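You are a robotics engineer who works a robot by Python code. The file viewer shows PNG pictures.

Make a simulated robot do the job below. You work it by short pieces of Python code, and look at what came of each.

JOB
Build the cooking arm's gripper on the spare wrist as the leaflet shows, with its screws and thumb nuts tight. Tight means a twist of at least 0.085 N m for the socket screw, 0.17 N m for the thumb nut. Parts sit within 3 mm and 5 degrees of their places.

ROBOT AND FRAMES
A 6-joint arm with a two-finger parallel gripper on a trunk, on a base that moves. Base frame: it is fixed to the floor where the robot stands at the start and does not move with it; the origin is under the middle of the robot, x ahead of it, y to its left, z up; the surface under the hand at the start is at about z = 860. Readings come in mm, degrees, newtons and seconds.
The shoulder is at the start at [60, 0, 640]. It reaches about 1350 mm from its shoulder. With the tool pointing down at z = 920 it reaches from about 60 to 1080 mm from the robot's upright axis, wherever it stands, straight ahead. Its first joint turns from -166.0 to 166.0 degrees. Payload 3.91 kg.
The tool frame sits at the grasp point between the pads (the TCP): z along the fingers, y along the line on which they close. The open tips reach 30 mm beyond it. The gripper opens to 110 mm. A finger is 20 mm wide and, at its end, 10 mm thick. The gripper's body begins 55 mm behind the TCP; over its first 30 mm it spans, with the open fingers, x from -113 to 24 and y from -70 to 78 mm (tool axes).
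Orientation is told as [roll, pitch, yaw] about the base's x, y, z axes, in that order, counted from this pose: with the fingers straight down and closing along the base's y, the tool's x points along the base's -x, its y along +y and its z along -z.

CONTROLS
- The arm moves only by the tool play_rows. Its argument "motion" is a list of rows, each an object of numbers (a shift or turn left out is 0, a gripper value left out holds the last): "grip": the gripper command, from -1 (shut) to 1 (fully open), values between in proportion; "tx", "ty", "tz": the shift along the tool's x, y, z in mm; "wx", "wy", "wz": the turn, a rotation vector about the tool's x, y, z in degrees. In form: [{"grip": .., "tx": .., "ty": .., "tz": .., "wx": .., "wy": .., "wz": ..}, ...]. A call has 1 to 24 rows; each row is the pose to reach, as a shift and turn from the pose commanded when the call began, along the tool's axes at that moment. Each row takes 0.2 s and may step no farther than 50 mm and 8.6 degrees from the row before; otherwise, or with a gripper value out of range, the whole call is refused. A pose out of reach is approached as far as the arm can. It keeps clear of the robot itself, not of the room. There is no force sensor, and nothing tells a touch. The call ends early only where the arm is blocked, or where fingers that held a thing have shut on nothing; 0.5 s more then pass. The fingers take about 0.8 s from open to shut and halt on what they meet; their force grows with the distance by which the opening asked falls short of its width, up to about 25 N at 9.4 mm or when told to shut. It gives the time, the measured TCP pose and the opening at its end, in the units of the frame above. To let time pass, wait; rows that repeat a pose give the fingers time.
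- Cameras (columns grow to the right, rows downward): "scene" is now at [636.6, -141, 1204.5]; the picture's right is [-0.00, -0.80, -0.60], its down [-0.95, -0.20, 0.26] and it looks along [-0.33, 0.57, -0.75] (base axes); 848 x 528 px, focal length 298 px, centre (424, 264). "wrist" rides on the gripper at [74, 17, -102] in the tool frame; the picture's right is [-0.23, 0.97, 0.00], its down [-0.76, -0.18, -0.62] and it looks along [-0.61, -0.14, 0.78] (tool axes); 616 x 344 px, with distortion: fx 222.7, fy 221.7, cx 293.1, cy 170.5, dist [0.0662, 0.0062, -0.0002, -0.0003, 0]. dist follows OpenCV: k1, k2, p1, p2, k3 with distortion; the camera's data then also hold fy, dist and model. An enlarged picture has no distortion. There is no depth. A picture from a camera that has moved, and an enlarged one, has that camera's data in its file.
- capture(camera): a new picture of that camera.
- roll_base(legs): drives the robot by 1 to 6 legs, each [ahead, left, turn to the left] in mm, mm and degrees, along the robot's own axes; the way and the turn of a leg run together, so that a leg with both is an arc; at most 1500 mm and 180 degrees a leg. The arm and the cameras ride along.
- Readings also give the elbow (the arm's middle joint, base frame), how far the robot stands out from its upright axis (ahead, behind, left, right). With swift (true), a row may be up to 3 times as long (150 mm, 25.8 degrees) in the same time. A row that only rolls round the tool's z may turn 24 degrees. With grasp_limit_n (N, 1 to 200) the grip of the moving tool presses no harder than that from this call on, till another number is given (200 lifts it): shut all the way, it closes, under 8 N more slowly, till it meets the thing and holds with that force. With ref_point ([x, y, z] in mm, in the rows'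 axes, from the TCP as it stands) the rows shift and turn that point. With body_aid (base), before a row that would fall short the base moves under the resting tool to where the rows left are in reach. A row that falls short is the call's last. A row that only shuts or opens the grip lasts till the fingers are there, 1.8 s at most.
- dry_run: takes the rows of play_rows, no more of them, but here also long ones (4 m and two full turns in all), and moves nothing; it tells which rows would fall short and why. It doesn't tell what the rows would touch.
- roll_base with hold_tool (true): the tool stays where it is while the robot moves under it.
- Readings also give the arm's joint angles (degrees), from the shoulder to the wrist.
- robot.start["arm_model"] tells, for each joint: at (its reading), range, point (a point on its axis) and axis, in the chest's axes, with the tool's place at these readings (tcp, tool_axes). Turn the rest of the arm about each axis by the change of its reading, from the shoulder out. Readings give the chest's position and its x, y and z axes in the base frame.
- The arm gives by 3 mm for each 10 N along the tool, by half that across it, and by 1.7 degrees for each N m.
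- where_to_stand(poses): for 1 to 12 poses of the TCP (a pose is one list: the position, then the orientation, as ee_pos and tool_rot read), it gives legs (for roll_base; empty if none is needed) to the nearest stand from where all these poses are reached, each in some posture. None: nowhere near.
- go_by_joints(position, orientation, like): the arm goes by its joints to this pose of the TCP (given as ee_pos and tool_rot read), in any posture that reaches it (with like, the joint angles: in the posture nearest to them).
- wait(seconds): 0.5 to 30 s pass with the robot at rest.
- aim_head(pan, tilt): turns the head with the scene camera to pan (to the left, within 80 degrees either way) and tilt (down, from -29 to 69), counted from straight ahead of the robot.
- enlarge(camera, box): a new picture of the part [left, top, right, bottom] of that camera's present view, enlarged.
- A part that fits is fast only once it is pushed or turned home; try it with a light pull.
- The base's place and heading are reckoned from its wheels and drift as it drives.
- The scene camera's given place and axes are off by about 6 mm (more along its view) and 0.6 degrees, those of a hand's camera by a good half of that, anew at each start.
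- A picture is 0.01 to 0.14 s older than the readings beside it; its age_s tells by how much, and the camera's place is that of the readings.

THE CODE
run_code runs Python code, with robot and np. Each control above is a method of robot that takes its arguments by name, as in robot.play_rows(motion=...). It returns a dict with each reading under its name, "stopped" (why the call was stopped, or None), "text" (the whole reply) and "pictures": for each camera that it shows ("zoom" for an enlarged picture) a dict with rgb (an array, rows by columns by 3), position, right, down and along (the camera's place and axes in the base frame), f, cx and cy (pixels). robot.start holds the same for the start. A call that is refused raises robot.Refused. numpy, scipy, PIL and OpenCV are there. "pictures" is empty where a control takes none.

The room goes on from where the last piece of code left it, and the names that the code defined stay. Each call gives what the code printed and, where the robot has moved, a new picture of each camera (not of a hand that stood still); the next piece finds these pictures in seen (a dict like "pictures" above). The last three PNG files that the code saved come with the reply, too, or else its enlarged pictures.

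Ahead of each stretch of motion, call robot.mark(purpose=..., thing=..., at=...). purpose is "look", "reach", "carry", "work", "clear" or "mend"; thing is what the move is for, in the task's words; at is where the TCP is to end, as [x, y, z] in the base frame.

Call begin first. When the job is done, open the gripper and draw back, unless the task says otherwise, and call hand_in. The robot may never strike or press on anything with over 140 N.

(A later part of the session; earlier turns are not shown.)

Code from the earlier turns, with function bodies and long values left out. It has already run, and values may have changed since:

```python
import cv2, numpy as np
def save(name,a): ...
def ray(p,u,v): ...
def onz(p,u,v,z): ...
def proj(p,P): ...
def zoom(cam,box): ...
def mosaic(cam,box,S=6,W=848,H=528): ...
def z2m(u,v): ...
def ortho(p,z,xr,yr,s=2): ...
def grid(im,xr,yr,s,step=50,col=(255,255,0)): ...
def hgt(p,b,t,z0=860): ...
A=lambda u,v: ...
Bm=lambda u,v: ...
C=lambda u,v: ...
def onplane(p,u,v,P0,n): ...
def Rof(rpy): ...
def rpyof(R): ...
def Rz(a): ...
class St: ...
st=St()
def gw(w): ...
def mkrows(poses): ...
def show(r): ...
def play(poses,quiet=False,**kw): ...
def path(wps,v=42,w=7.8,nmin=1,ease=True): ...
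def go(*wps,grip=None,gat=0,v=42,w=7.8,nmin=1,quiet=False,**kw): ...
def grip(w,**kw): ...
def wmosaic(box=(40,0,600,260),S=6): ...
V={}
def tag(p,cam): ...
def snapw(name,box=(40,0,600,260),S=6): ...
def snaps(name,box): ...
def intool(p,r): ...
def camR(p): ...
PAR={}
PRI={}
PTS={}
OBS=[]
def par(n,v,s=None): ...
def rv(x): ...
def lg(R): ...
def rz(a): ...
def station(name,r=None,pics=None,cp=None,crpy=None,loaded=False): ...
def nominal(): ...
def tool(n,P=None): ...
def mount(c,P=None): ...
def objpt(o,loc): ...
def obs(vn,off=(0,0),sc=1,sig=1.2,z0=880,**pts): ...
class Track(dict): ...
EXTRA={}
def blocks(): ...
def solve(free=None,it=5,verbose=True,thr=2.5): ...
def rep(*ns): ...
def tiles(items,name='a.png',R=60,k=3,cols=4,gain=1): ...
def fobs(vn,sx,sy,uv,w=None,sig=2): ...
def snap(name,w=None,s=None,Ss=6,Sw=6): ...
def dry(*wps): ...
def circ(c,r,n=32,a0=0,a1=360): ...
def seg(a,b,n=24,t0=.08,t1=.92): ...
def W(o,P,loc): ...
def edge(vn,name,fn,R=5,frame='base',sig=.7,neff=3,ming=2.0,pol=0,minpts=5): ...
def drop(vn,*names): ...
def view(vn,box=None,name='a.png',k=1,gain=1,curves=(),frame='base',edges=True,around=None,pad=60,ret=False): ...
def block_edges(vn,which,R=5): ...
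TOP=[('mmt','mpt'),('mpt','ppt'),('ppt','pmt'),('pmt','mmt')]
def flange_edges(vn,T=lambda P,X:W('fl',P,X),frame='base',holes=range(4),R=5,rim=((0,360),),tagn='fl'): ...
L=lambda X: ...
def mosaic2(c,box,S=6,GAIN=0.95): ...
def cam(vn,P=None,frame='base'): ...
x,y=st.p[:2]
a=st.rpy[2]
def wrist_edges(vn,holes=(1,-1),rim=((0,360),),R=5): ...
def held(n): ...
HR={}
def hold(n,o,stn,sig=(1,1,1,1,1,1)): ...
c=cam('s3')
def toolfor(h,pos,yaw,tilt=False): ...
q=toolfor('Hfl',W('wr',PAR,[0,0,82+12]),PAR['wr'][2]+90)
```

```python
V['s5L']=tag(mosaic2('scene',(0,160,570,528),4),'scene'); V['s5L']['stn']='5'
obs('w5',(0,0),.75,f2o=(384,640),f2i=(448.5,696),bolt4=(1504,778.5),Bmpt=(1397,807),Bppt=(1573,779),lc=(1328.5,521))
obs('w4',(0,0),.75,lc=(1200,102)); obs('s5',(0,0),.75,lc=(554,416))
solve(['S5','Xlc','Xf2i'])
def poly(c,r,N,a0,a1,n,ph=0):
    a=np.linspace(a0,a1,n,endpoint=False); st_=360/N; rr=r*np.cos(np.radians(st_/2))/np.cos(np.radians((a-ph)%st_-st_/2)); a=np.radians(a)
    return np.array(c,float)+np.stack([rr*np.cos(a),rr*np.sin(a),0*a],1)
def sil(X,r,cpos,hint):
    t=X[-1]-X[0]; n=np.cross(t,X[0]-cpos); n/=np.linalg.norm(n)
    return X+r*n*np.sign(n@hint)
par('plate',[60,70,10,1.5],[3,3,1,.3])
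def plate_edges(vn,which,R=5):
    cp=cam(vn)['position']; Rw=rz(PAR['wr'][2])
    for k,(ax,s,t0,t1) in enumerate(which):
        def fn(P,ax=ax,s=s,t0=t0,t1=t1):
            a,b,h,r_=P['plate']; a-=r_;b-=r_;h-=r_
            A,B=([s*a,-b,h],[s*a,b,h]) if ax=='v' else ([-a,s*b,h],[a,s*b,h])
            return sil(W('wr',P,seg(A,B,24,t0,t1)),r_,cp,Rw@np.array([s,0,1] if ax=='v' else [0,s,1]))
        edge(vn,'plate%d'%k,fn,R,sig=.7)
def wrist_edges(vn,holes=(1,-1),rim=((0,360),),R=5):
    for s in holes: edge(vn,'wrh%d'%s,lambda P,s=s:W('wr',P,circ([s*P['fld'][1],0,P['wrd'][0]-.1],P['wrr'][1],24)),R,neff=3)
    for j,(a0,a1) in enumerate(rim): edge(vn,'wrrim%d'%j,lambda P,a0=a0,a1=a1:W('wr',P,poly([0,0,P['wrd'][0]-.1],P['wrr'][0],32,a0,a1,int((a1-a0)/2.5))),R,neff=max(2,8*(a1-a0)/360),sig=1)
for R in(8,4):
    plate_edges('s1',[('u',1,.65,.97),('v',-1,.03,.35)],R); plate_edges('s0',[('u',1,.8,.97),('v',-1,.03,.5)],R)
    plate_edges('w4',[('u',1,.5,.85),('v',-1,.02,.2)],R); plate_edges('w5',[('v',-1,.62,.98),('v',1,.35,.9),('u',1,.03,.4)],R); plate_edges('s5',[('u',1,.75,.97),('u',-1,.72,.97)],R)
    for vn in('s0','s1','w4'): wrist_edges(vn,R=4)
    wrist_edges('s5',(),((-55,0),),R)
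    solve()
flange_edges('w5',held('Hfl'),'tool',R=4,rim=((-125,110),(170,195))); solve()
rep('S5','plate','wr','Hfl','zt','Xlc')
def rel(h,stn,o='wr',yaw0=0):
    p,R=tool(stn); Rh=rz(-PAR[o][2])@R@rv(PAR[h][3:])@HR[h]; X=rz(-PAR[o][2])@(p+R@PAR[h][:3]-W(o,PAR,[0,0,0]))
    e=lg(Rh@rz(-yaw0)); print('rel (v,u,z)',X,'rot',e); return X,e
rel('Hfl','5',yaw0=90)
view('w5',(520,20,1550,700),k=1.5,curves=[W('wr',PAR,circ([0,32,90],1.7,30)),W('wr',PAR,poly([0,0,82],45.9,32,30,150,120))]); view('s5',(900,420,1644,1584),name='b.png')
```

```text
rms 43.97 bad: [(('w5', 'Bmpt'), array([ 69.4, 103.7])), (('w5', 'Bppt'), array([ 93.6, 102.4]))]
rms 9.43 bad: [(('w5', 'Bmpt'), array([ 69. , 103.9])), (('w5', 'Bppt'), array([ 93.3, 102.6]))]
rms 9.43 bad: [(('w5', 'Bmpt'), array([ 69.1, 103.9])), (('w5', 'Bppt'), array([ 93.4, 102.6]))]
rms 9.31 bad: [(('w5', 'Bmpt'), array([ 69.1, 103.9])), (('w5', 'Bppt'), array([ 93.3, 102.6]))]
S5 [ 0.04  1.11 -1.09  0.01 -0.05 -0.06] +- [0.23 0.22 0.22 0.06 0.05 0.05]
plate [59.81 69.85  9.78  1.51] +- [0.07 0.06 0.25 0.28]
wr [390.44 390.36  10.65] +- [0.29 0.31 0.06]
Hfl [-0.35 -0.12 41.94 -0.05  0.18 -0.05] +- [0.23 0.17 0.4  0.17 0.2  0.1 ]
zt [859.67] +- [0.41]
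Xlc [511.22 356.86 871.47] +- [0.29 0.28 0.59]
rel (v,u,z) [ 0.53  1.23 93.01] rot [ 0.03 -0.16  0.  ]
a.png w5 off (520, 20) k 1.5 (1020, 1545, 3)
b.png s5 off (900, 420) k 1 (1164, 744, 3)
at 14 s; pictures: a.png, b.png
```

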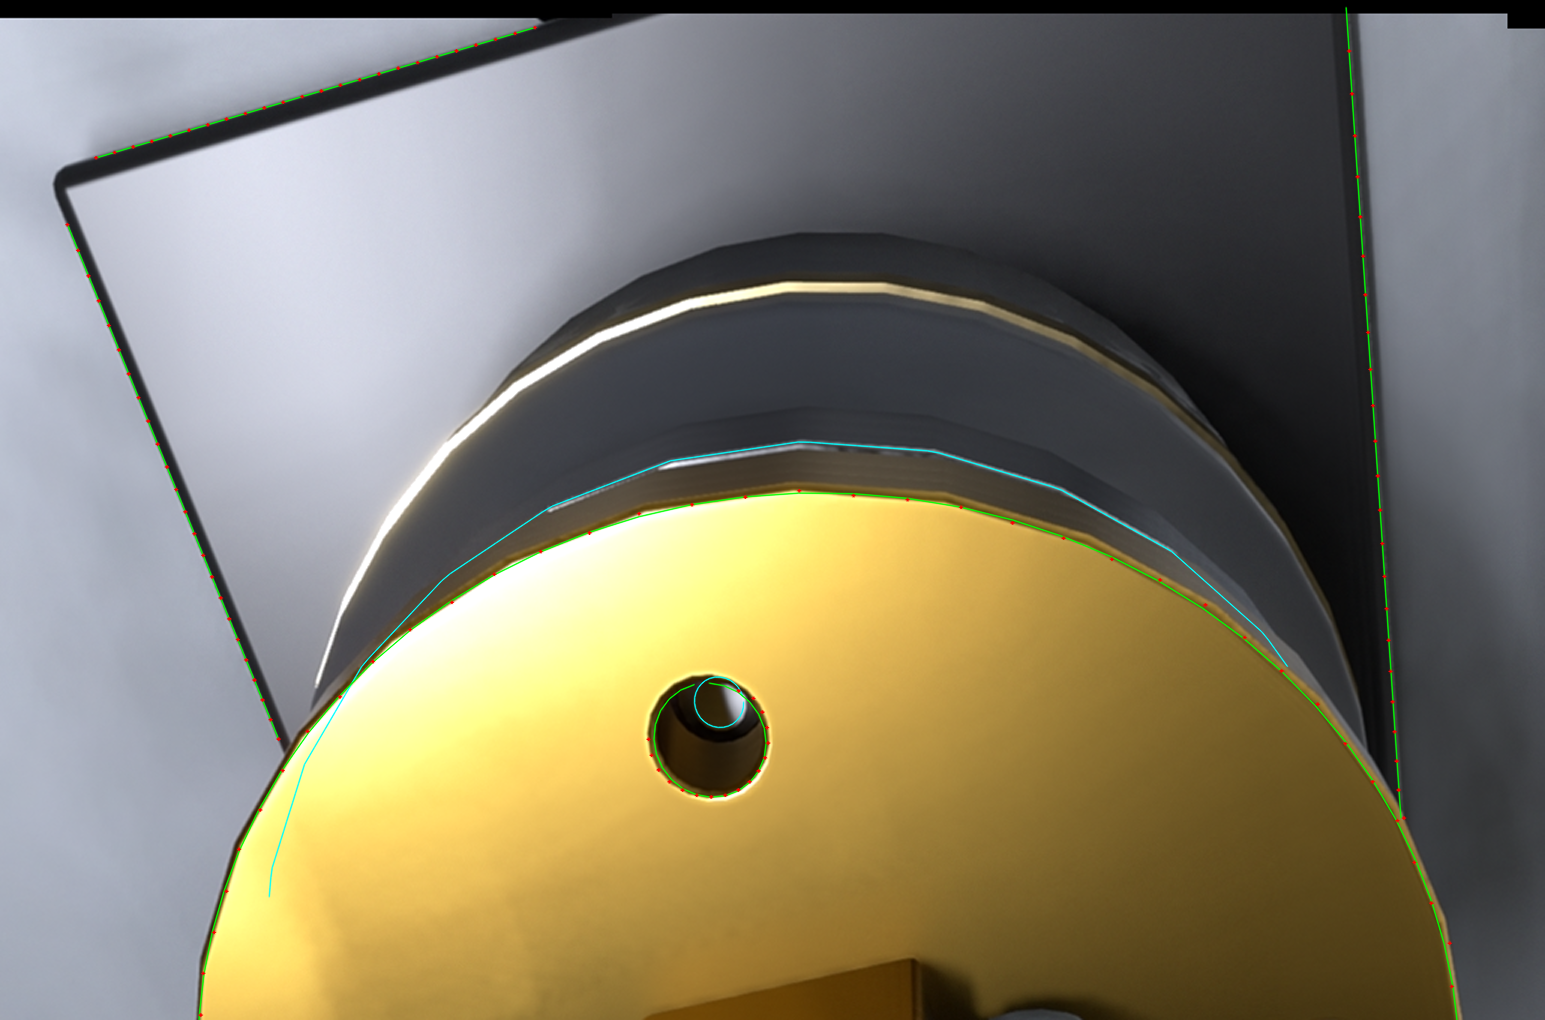

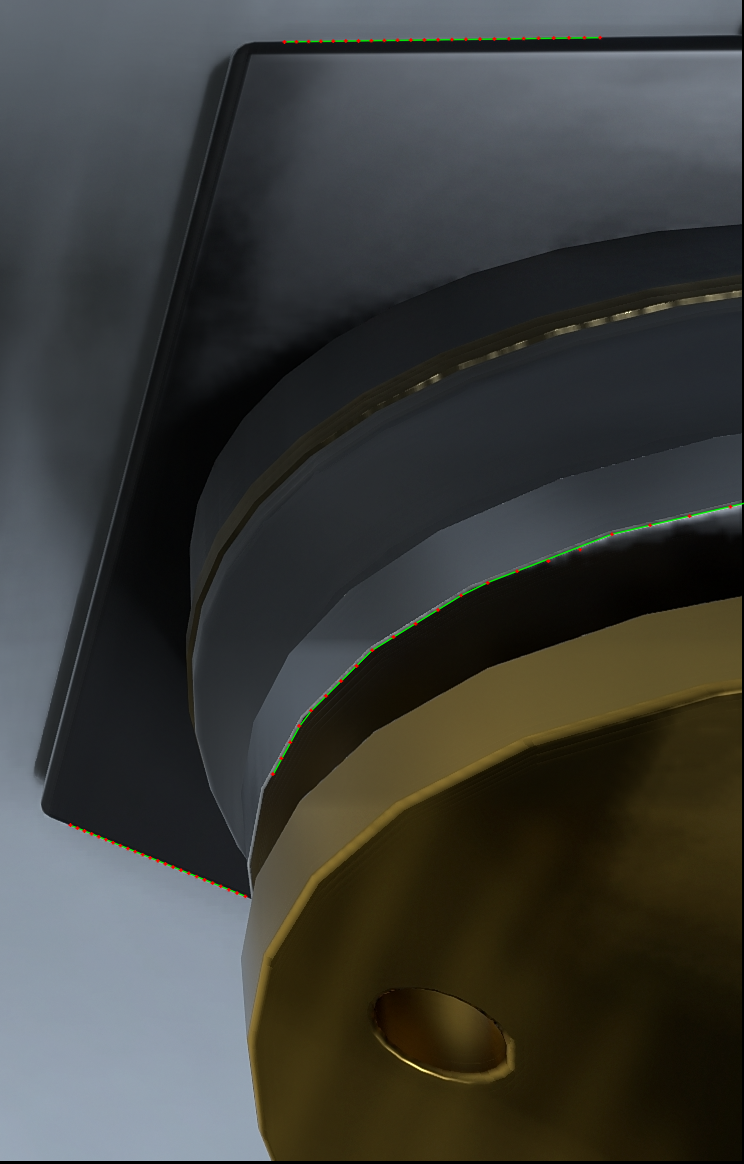

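```python
OBS[:]=[o for o in OBS if not(o[0]=='w5' and o[1][0]=='B')]
obs('w5',(0,0),.75,Bmpb=(1397,807),Bppb=(1573,779))
def bench(dv=0,du=0,dz=0,dyaw=0): return np.r_[st.p+rz(PAR['wr'][2])@[dv,du,dz],st.rpy+[0,0,dyaw]]
def rows(*qs,g=None,**kw): return play([(np.array(q[:3],float),np.array(q[3:],float) if len(q)==6 else np.array([0,0,q[3]],float),None if g is None else gw(g)) for q in qs],**kw)
r=rows(*[bench(-.5,-1.2,z) for z in(-1,-3,-5,-8,-11,-14)])
snap('6',w=(160,0,520,190),s=(600,120,848,528),Ss=3)
def locate_plate(stn,ww,ss,free=(),Rs=(12,6,3)):
    for R in Rs:
        if ww: plate_edges('w'+stn,ww,R)
        if ss: plate_edges('s'+stn,ss,R)
        solve(['S'+stn]+list(free),verbose=R==Rs[-1])
locate_plate('6',[('v',-1,.68,.98),('v',1,.45,.9),('u',1,.03,.4)],[('u',1,.8,.97),('u',-1,.78,.97)])
HR['Hfl2']=HR['Hfl']; par('Hfl2',PAR['Hfl'],1)
for R in(8,4): flange_edges('w6',held('Hfl2'),'tool',R=R,rim=((-125,110),(170,195))); solve(['Hfl2'])
rep('S6','Hfl2'); rel('Hfl2','6',yaw0=90)
view('w6',k=.8)
```

```text
t 15.4 pos [390.2, 390.7, 984.9] rot [0.0, 0.0, -79.2] w 19.5 j6 129.2 | cmd [390.44 389.65 981.72] [  0.     0.   -79.12] d [-0.24  1.05  3.18] 
station 6 [-0.32  0.78  2.49  0.01 -0.02 -0.1 ]
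rms 0.19 bad: []
rms 2.2 bad: []
rms 1.57 bad: []
S6 [-0.26  0.97  2.2   0.02 -0.03 -0.06] +- [0.14 0.13 0.11 0.06 0.06 0.04]
Hfl2 [-0.12  0.03 41.66  0.52  0.35  0.06] +- [0.11 0.06 0.17 0.24 0.29 0.11]
rel (v,u,z) [-0.15  0.2  82.6 ] rot [ 0.21  0.42 -0.11]
a.png w6 off (0, 0) k 0.8 (912, 1728, 3)
at 15 s; pictures: scene, wrist, a.png
```

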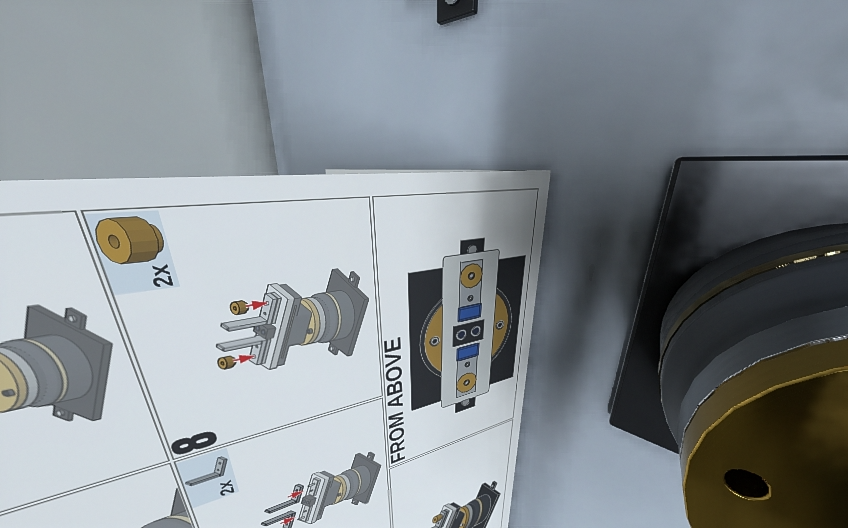

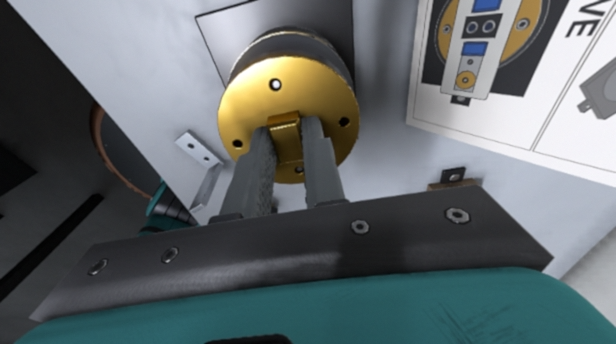

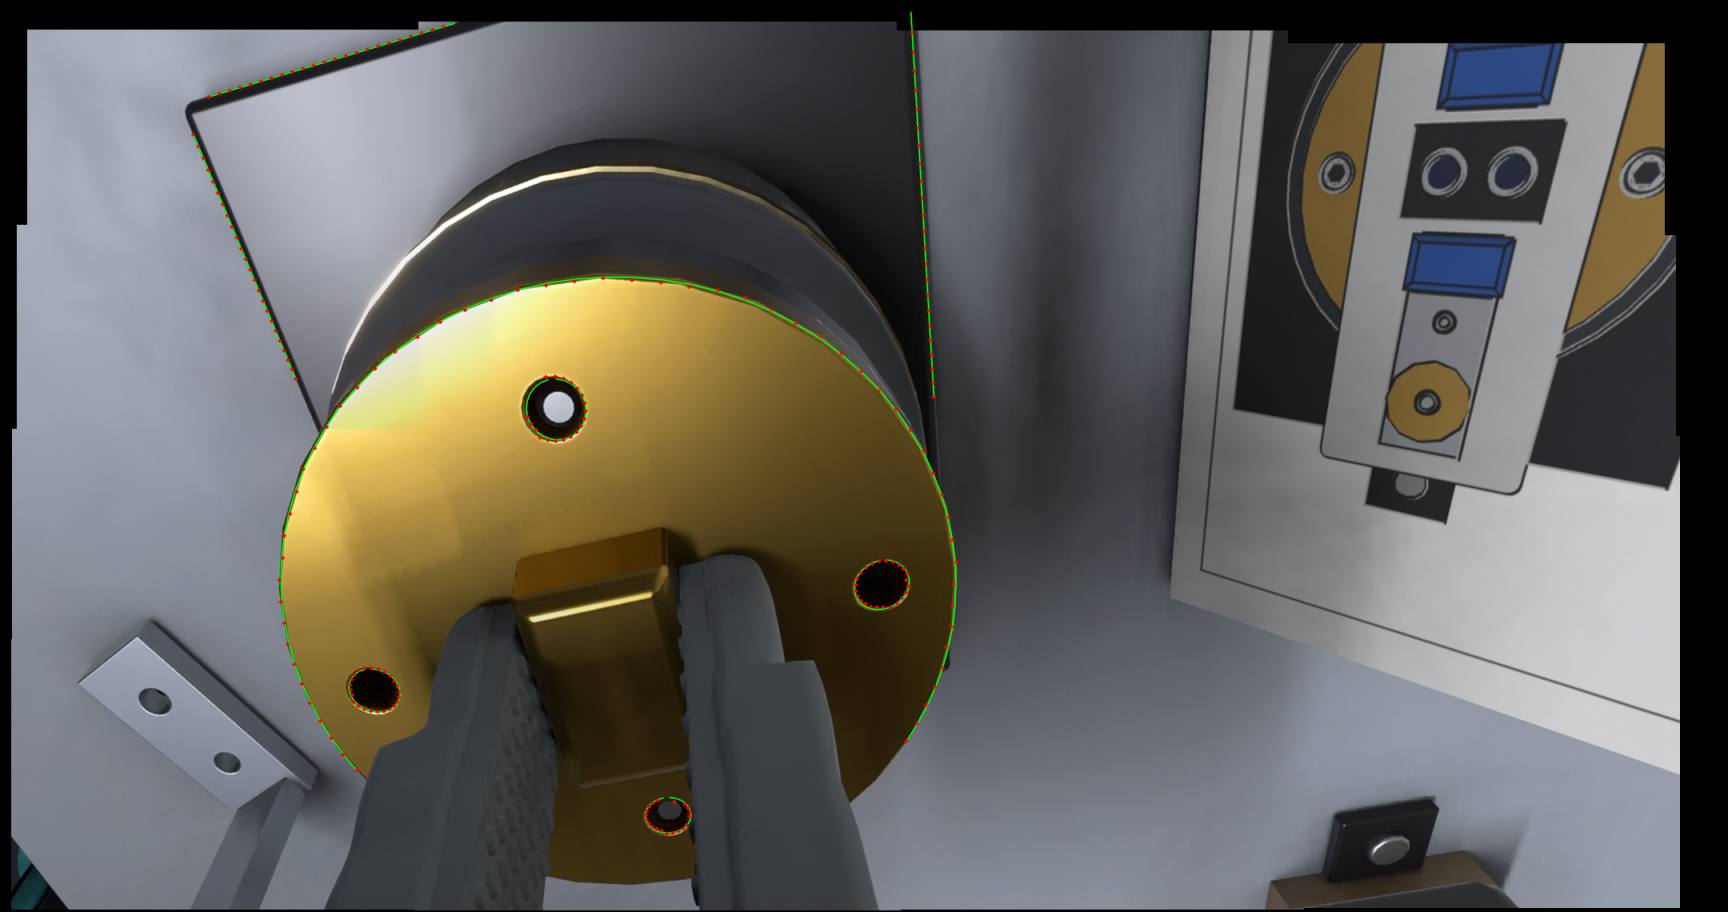

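```python
drop('w6','fl'); PAR.pop('Hfl2')
par('leaf',[568.4,10.65,30],[3,1,2])
def LP(P,ab):
    v,yaw,lean=P['leaf']; ab=np.array(ab,float); s,c=np.sin(np.radians(lean)),np.cos(np.radians(lean))
    return np.stack([v+ab[...,1]*s,256.2-ab[...,0],871.5+ab[...,1]*c],-1)@rz(yaw).T
def leafimg(vn,ar,br,s):
    A_,B_=np.meshgrid(np.arange(ar[0],ar[1],1/s),np.arange(br[1],br[0],-1/s)); c=cam(vn); X=LP(PAR,np.stack([A_,B_],-1)); uv=proj(c,X).astype(np.float32); uv[((X-c['position'])@c['along'])<10]=-99
    return cv2.remap(c['rgb'],uv[...,0],uv[...,1],cv2.INTER_LINEAR)
a=leafimg('s5L',(-330,10),(70,260),5.5); save('a.png',a); save('b.png',leafimg('s5L',(-300,10),(-5,95),6))
view('s4',name='c.png',box=(0,0,800,700),k=1.5)
```

```text
c.png s4 off (0, 0) k 1.5 (1050, 1200, 3)
at 15 s; pictures: a.png, b.png, c.png
```

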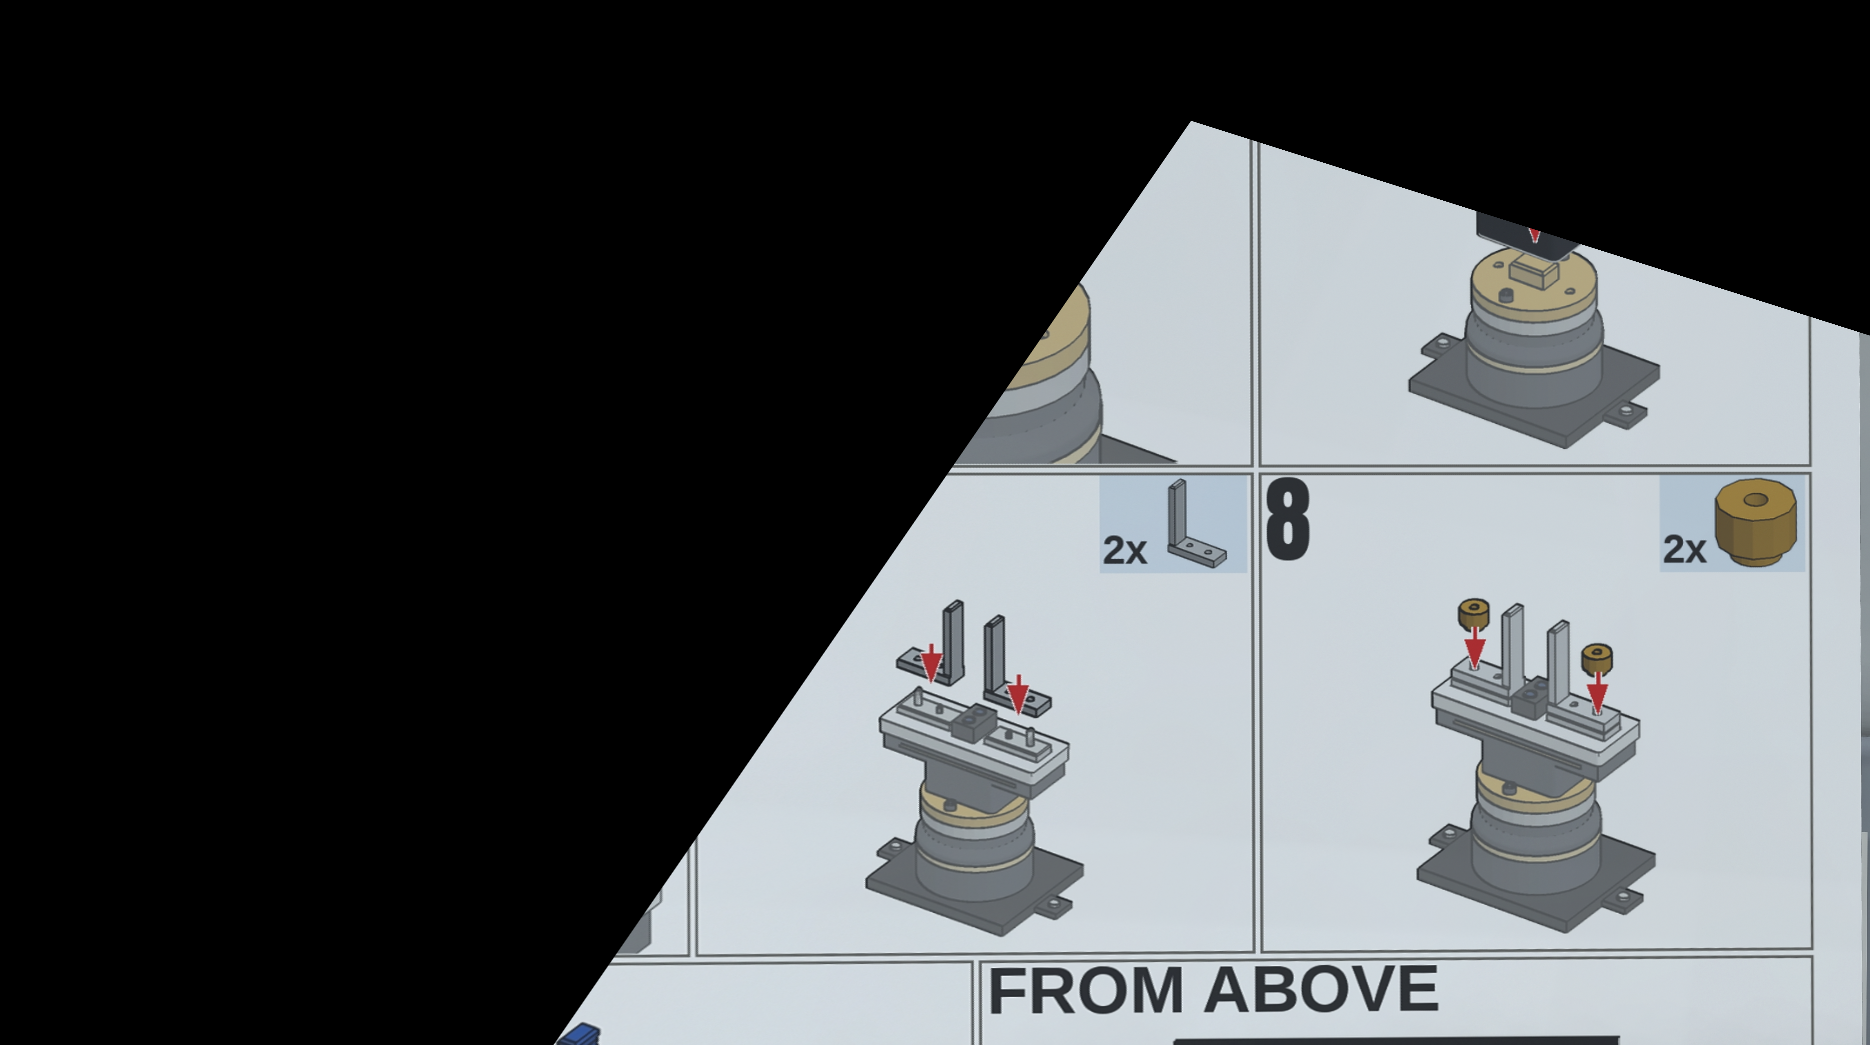

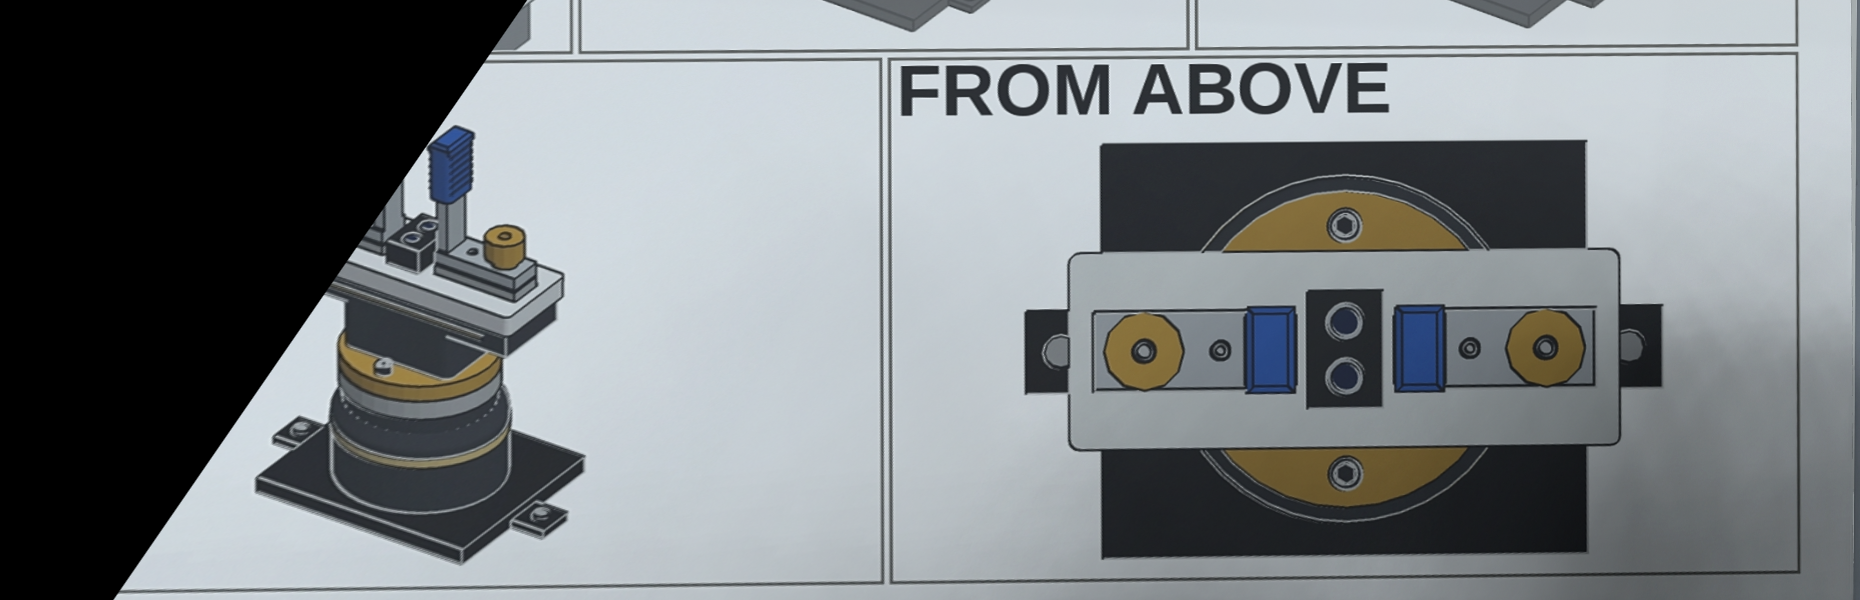

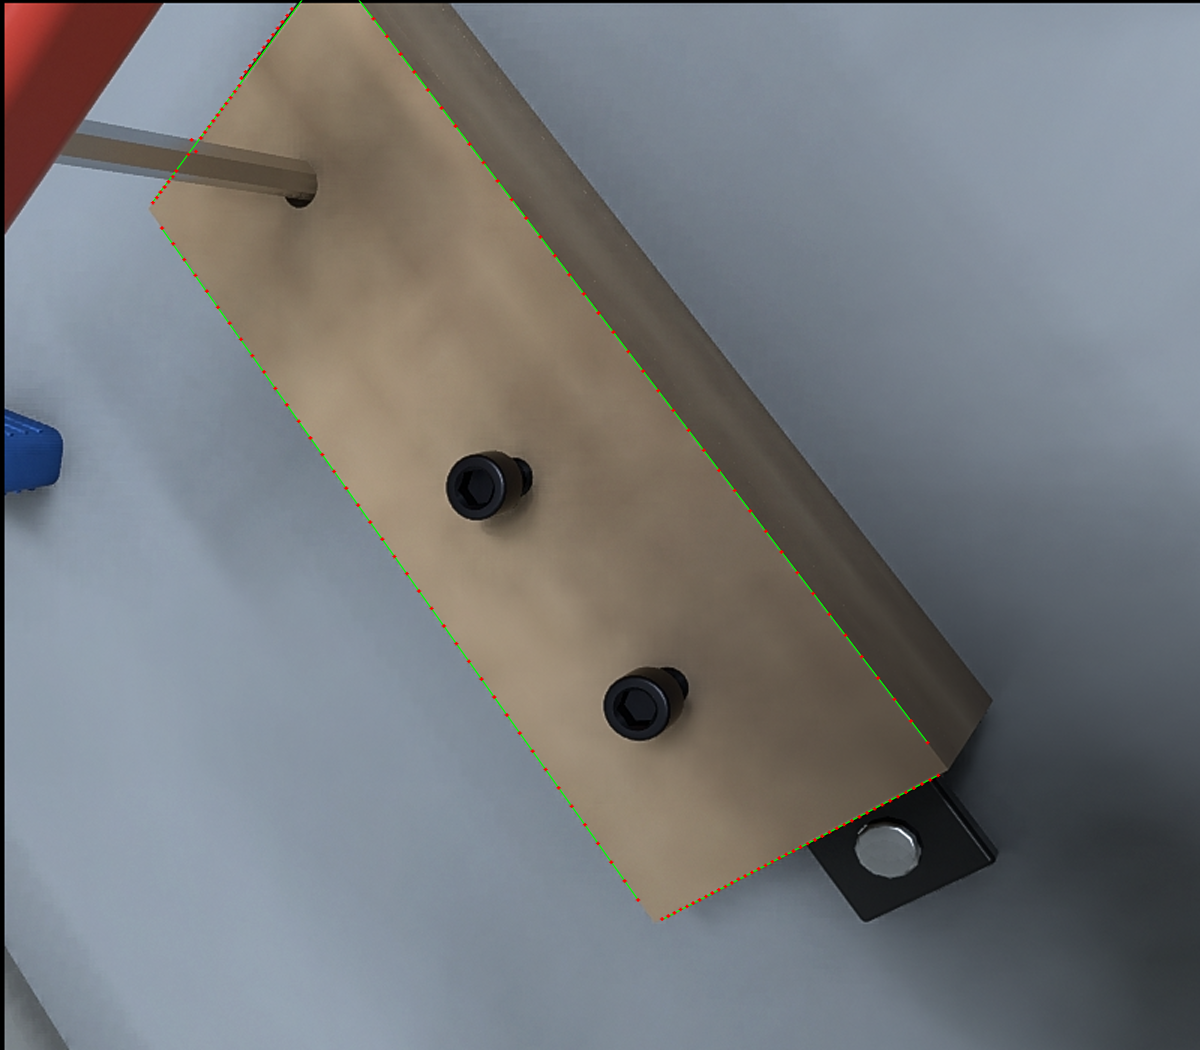

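```python
LREF={}
def leafplane(P): 
    O=LP(P,[0,0]); e1=LP(P,[1,0])-O; e2=LP(P,[0,1])-O; return O,e1,e2,np.cross(e1,e2)
def back(c,uv,O,n):
    uv=np.array(uv,float); d=((uv[...,0]-c['cx'])/c['f'])[...,None]*c['right']+((uv[...,1]-c['cy'])/c['f'])[...,None]*c['down']+c['along']
    return c['position']+d*(((O-c['position'])@n)/(d@n))[...,None]
def leafref(vn,N=90):
    s=4; g=leafimg(vn,(-430,3),(-3,280),s); m=cv2.erode((g.sum(2)>0).astype(np.uint8),np.ones((61,61),np.uint8))
    q=cv2.goodFeaturesToTrack(cv2.cvtColor(g,cv2.COLOR_RGB2GRAY),N,.03,45,mask=m,blockSize=15)[:,0]
    LREF[vn]=proj(cam(vn),LP(PAR,np.stack([-430+q[:,0]/s,280-q[:,1]/s],1)))
def leafmatch(vn,ref='s5L',Rmm=3,minc=.8,neff=10):
    O,e1,e2,n=leafplane(PAR); cr,c=cam(ref),cam(vn); X=back(cr,LREF[ref],O,n); s=6; h=5; out=[]
    def patch(c,X0,h):
        g=np.arange(-int(h*s),int(h*s)+1)/s; uv=proj(c,X0+g[None,:,None]*e1+g[:,None,None]*e2).astype(np.float32)
        if uv.min()<0 or uv[...,0].max()>c['rgb'].shape[1]-1 or uv[...,1].max()>c['rgb'].shape[0]-1: return None
        p=cv2.remap(c['rgb'],uv[...,0],uv[...,1],cv2.INTER_LINEAR).astype(np.float32).mean(2)
        return None if p.min()==0 else cv2.GaussianBlur(p,(0,0),1.2)
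    for i,X0 in enumerate(X):
        if (X0-c['position'])@c['along']<20: continue
        a=patch(cr,X0,h); b=patch(c,X0,h+Rmm)
        if a is None or b is None: continue
        m=cv2.matchTemplate(b,a,cv2.TM_CCOEFF_NORMED); y,x=np.unravel_index(m.argmax(),m.shape)
        if m[y,x]<minc or not(0<y<m.shape[0]-1 and 0<x<m.shape[1]-1): continue
        w=m[y-1:y+2,x-1:x+2].astype(float); g=np.array([w[1,2]-w[1,0],w[2,1]-w[0,1]])/2; hxy=(w[2,2]+w[0,0]-w[0,2]-w[2,0])/4
        d=-np.linalg.solve([[w[1,2]+w[1,0]-2*w[1,1],hxy],[hxy,w[2,1]+w[0,1]-2*w[1,1]]],g)
        if abs(d).max()>1: continue
        d=(np.array([x,y])+d-(m.shape[0]-1)/2)/s; out.append((i,proj(c,X0+d[0]*e1+d[1]*e2)))
    key=('leaf',vn,ref)
    if len(out)<3: EXTRA.pop(key,None); return 0
    uvr=LREF[ref][[o[0] for o in out]]; uv=np.array([o[1] for o in out]); sc=np.sqrt(min(1,neff/len(out)))
    def f(P):
        O,_,_,n=leafplane(P); return (proj(cam(vn,P),back(cam(ref,P),uvr,O,n))-uv).ravel()/.5*sc
    f.scale=sc; EXTRA[key]=f; return len(out)
leafref('s5L')
for it in range(2):
    print([leafmatch(v) for v in('w5','w6','s1','w4')]); solve()
print([(k,np.sqrt(np.mean((f(PAR)/f.scale*.5)**2)).round(2)) for k,f in EXTRA.items() if k[0]=='leaf'])
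obs('s4',(0,0),1.5,scr1=(475,487),scr2=(636.5,708)); obs('s2',(1400,100),sig=2,scr2=(992,1076))
solve(); rep('leaf','Cscene','Dscene','Cwrist','wr','zt','Xscr1','Xscr2')
B=lambda X:rz(-PAR['blk'][2])@(np.array(X)-W('blk',PAR,[0,0,0])); print(B(PAR['Xscr1']),B(PAR['Xscr2']))
def boxc(lo,hi):
    E=[]
    for ax in range(3):
        o=[i for i in range(3) if i!=ax]
        for a in(0,1):
            for b in(0,1):
                A_=np.array(lo,float);B_=A_.copy();B_[ax]=hi[ax]
                for k_,t in zip(o,(a,b)):
                    if t: A_[k_]=B_[k_]=hi[k_]
                E.append(np.array([A_,B_]))
    return E
kb=[W('blk',PAR,e+[0,-55,0]) for e in boxc([-40,-8,110],[40,8,126])]+[W('blk',PAR,[[0,-55,40],[0,-55,110]])]
view('w4b',(600,600,1450,1200),curves=kb); view('s0',(600,550,1100,1150),name='b.png',curves=kb); view('w2',(1300,750,1900,1250),name='c.png',curves=kb)
```

```text
[14, 13, 64, 0]
rms 0.75 bad: []
[14, 13, 84, 0]
rms 0.75 bad: []
[(('leaf', 'w5', 's5L'), np.float64(0.1)), (('leaf', 'w6', 's5L'), np.float64(0.13)), (('leaf', 's1', 's5L'), np.float64(0.15))]
rms 0.75 bad: []
leaf [570.6   11.19  30.04] +- [0.36 0.06 0.04]
Cscene [ 7.74  5.91  2.5   0.29 -0.16  0.37  0.  ] +- [0.2  0.19 0.37 0.04 0.04 0.05 0.06]
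Dscene [-0.62  1.58 -0.    0.    0.   -0.  ] +- [0.13 0.11 0.01 0.03 0.03 0.01]
Cwrist [-4.32  2.27  2.48  0.11 -0.2   0.2  -0.02] +- [0.24 0.22 0.38 0.04 0.04 0.05 0.06]
wr [390.38 390.36  10.65] +- [0.26 0.28 0.06]
zt [859.91] +- [0.4]
Xscr1 [600.99 190.78 912.63] +- [0.21 0.2  0.48]
Xscr2 [593.44 230.13 913.18] +- [0.2  0.21 0.43]
[ 0.07  4.92 52.71] [-0.08 44.99 53.26]
a.png w4b off (600, 600) k 1 (600, 850, 3)
b.png s0 off (600, 550) k 1 (600, 500, 3)
c.png w2 off (1300, 750) k 1 (500, 600, 3)
at 15 s; pictures: a.png, b.png, c.png
```

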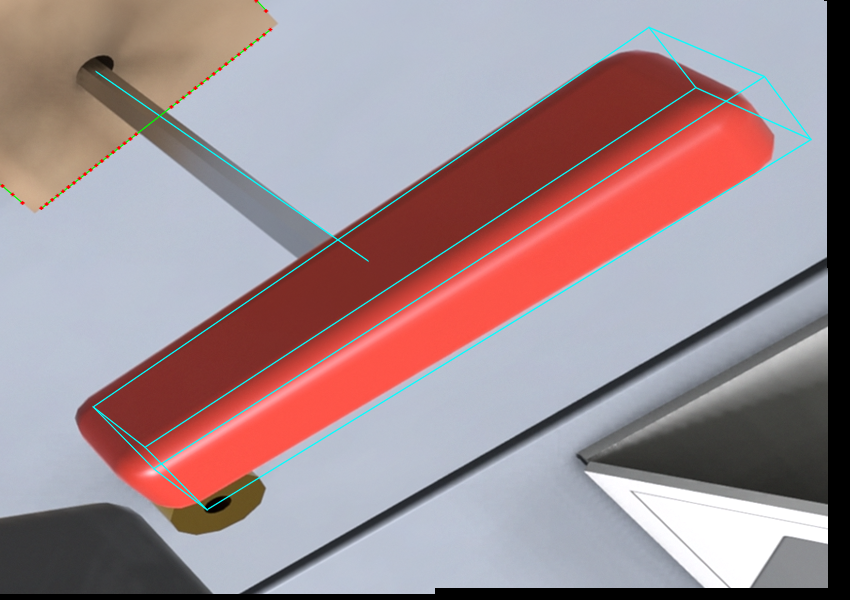

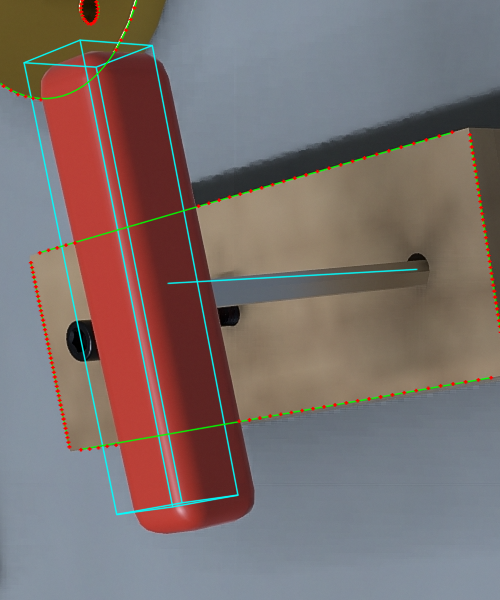

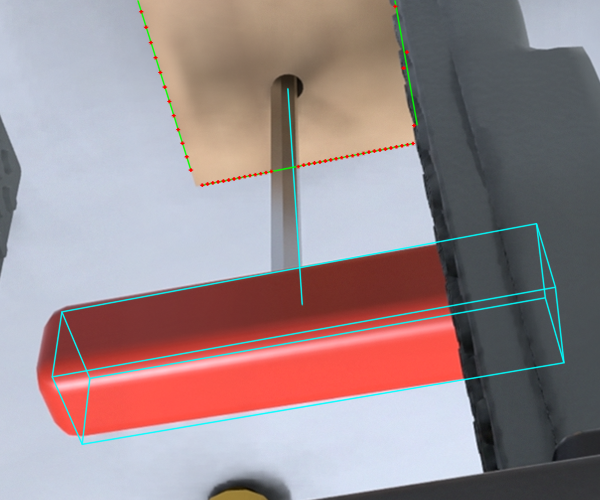

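```python
robot.mark(purpose='clear',thing='coupling flange',at=[390,390,1030])
r=rows(bench(0,0,2),g=30)
X=PAR['Xscr2']; robot.mark(purpose='reach',thing='socket screw',at=[float(X[0]),float(X[1]),936])
x,y=st.p[:2]
r=go([x,y,1020,-77],[470,290,1050,5],[570,228,1020,85],[X[0]+.8,X[1]-.3,975,100.65],[X[0]+.8,X[1]-.3,952,100.65],w=8.3)
snap('7',w=(170,0,440,215))
for R in(12,6,3): block_edges('w7',TOP[:3],R); solve(['S7'],verbose=R==3)
rep('S7'); view('w7',curves=[circ(PAR['Xscr2'],5,40),circ(PAR['Xscr1'],5,40)])
```

```text
t 16.4 pos [390.1, 390.2, 982.8] rot [0.0, -0.1, -79.2] w 29.5 j6 129.1 | cmd [390.44 389.65 983.72] [  0.     0.   -79.12] d [-0.34  0.55 -0.92] 
t 23.3 pos [592.7, 231.0, 952.6] rot [-0.2, 0.3, 100.8] w 29.5 j6 -77.1 | cmd [594.24 229.83 952.  ] [  0.     0.   100.65] d [-1.54  1.17  0.6 ] 
station 7 [-1.79  1.18  0.71 -0.26 -0.2   0.1 ]
rms 0.72 bad: []
S7 [-1.63  0.54  0.19 -0.28 -0.21  0.07] +- [0.08 0.15 0.16 0.07 0.07 0.05]
a.png w7 off (0, 0) k 1 (1290, 1620, 3)
at 23 s; pictures: scene, wrist, a.png
```

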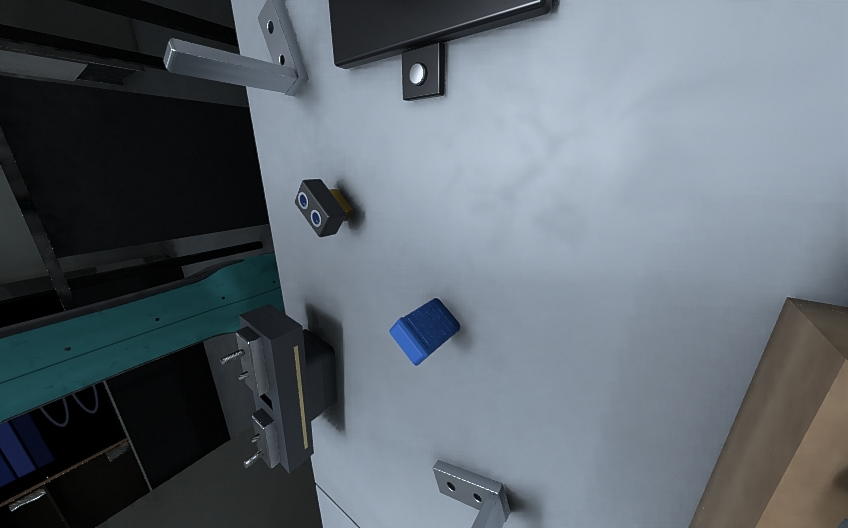

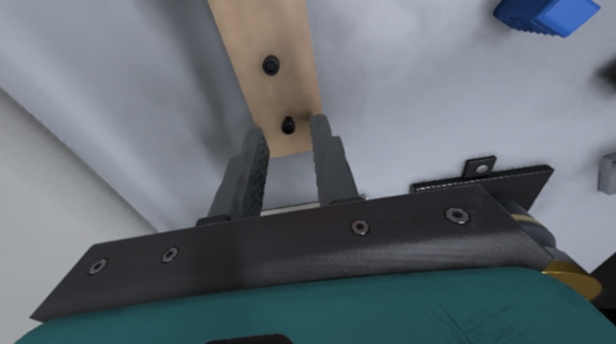

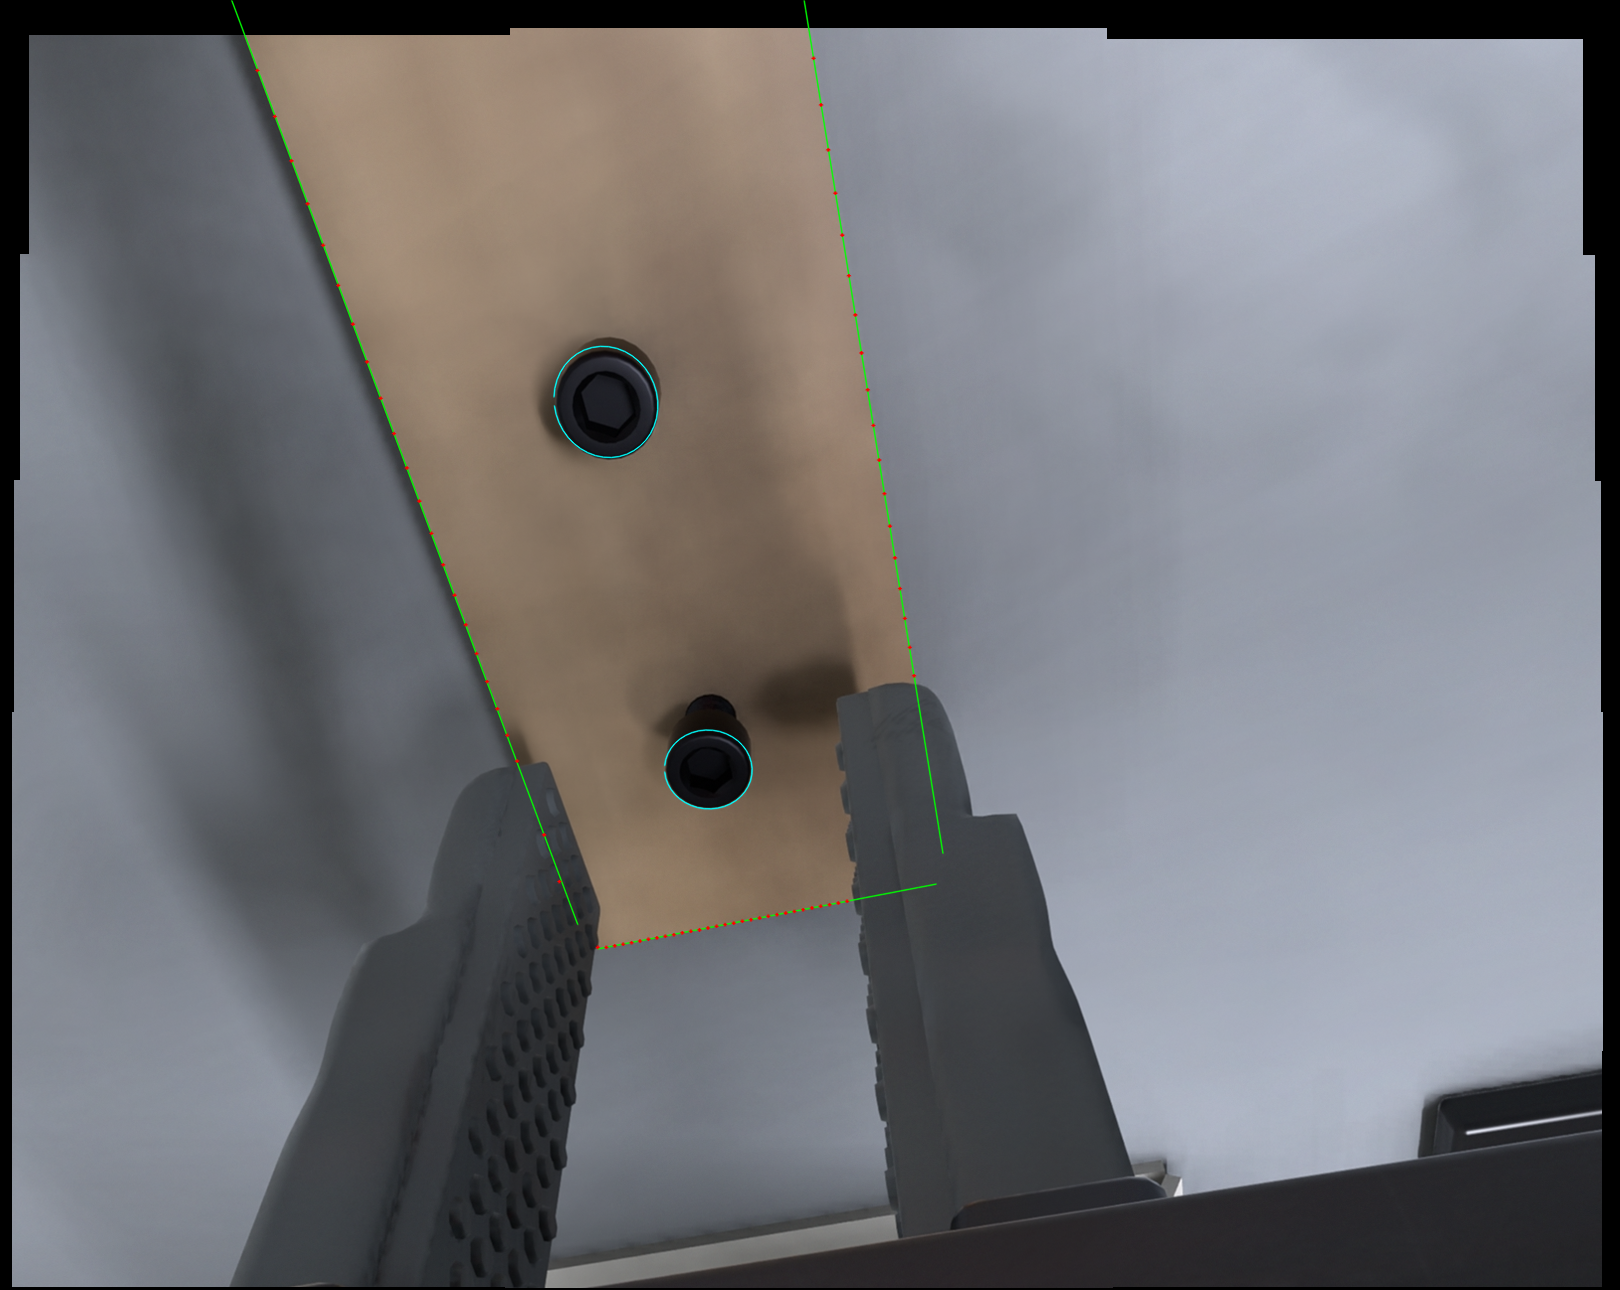

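```python
snap('7',s=(150,0,848,528),Ss=4)
obs('w7',scr1=(606.5,407),scr2=(708.5,770))
obs('s7',(-600,0),.25,sig=4,bolt2=(417.5,73),f2o=(269.5,26),f2i=(282.5,60),L1=(316,218),L2=(303.5,200),f1o=(451,485.5),f1i=(477,497.5),Bmpb=(788,297))
solve(['S7'])
ns=['bolt2','f2o','f2i','L1','L2','f1o','f1i','Bmpb']
tiles([('s7',proj(cam('s7'),PTS[n](PAR)),n) for n in ns],R=55,gain=1.3)
view('s7',(250,1180,800,1920),name='b.png',k=1.6,gain=1.5)
```

```text
station 7 [-1.79  1.18  0.71 -0.26 -0.2   0.1 ]
rms 0.75 bad: []
b.png s7 off (250, 1180) k 1.6 (1184, 880, 3)
at 23 s; pictures: a.png, b.png
```

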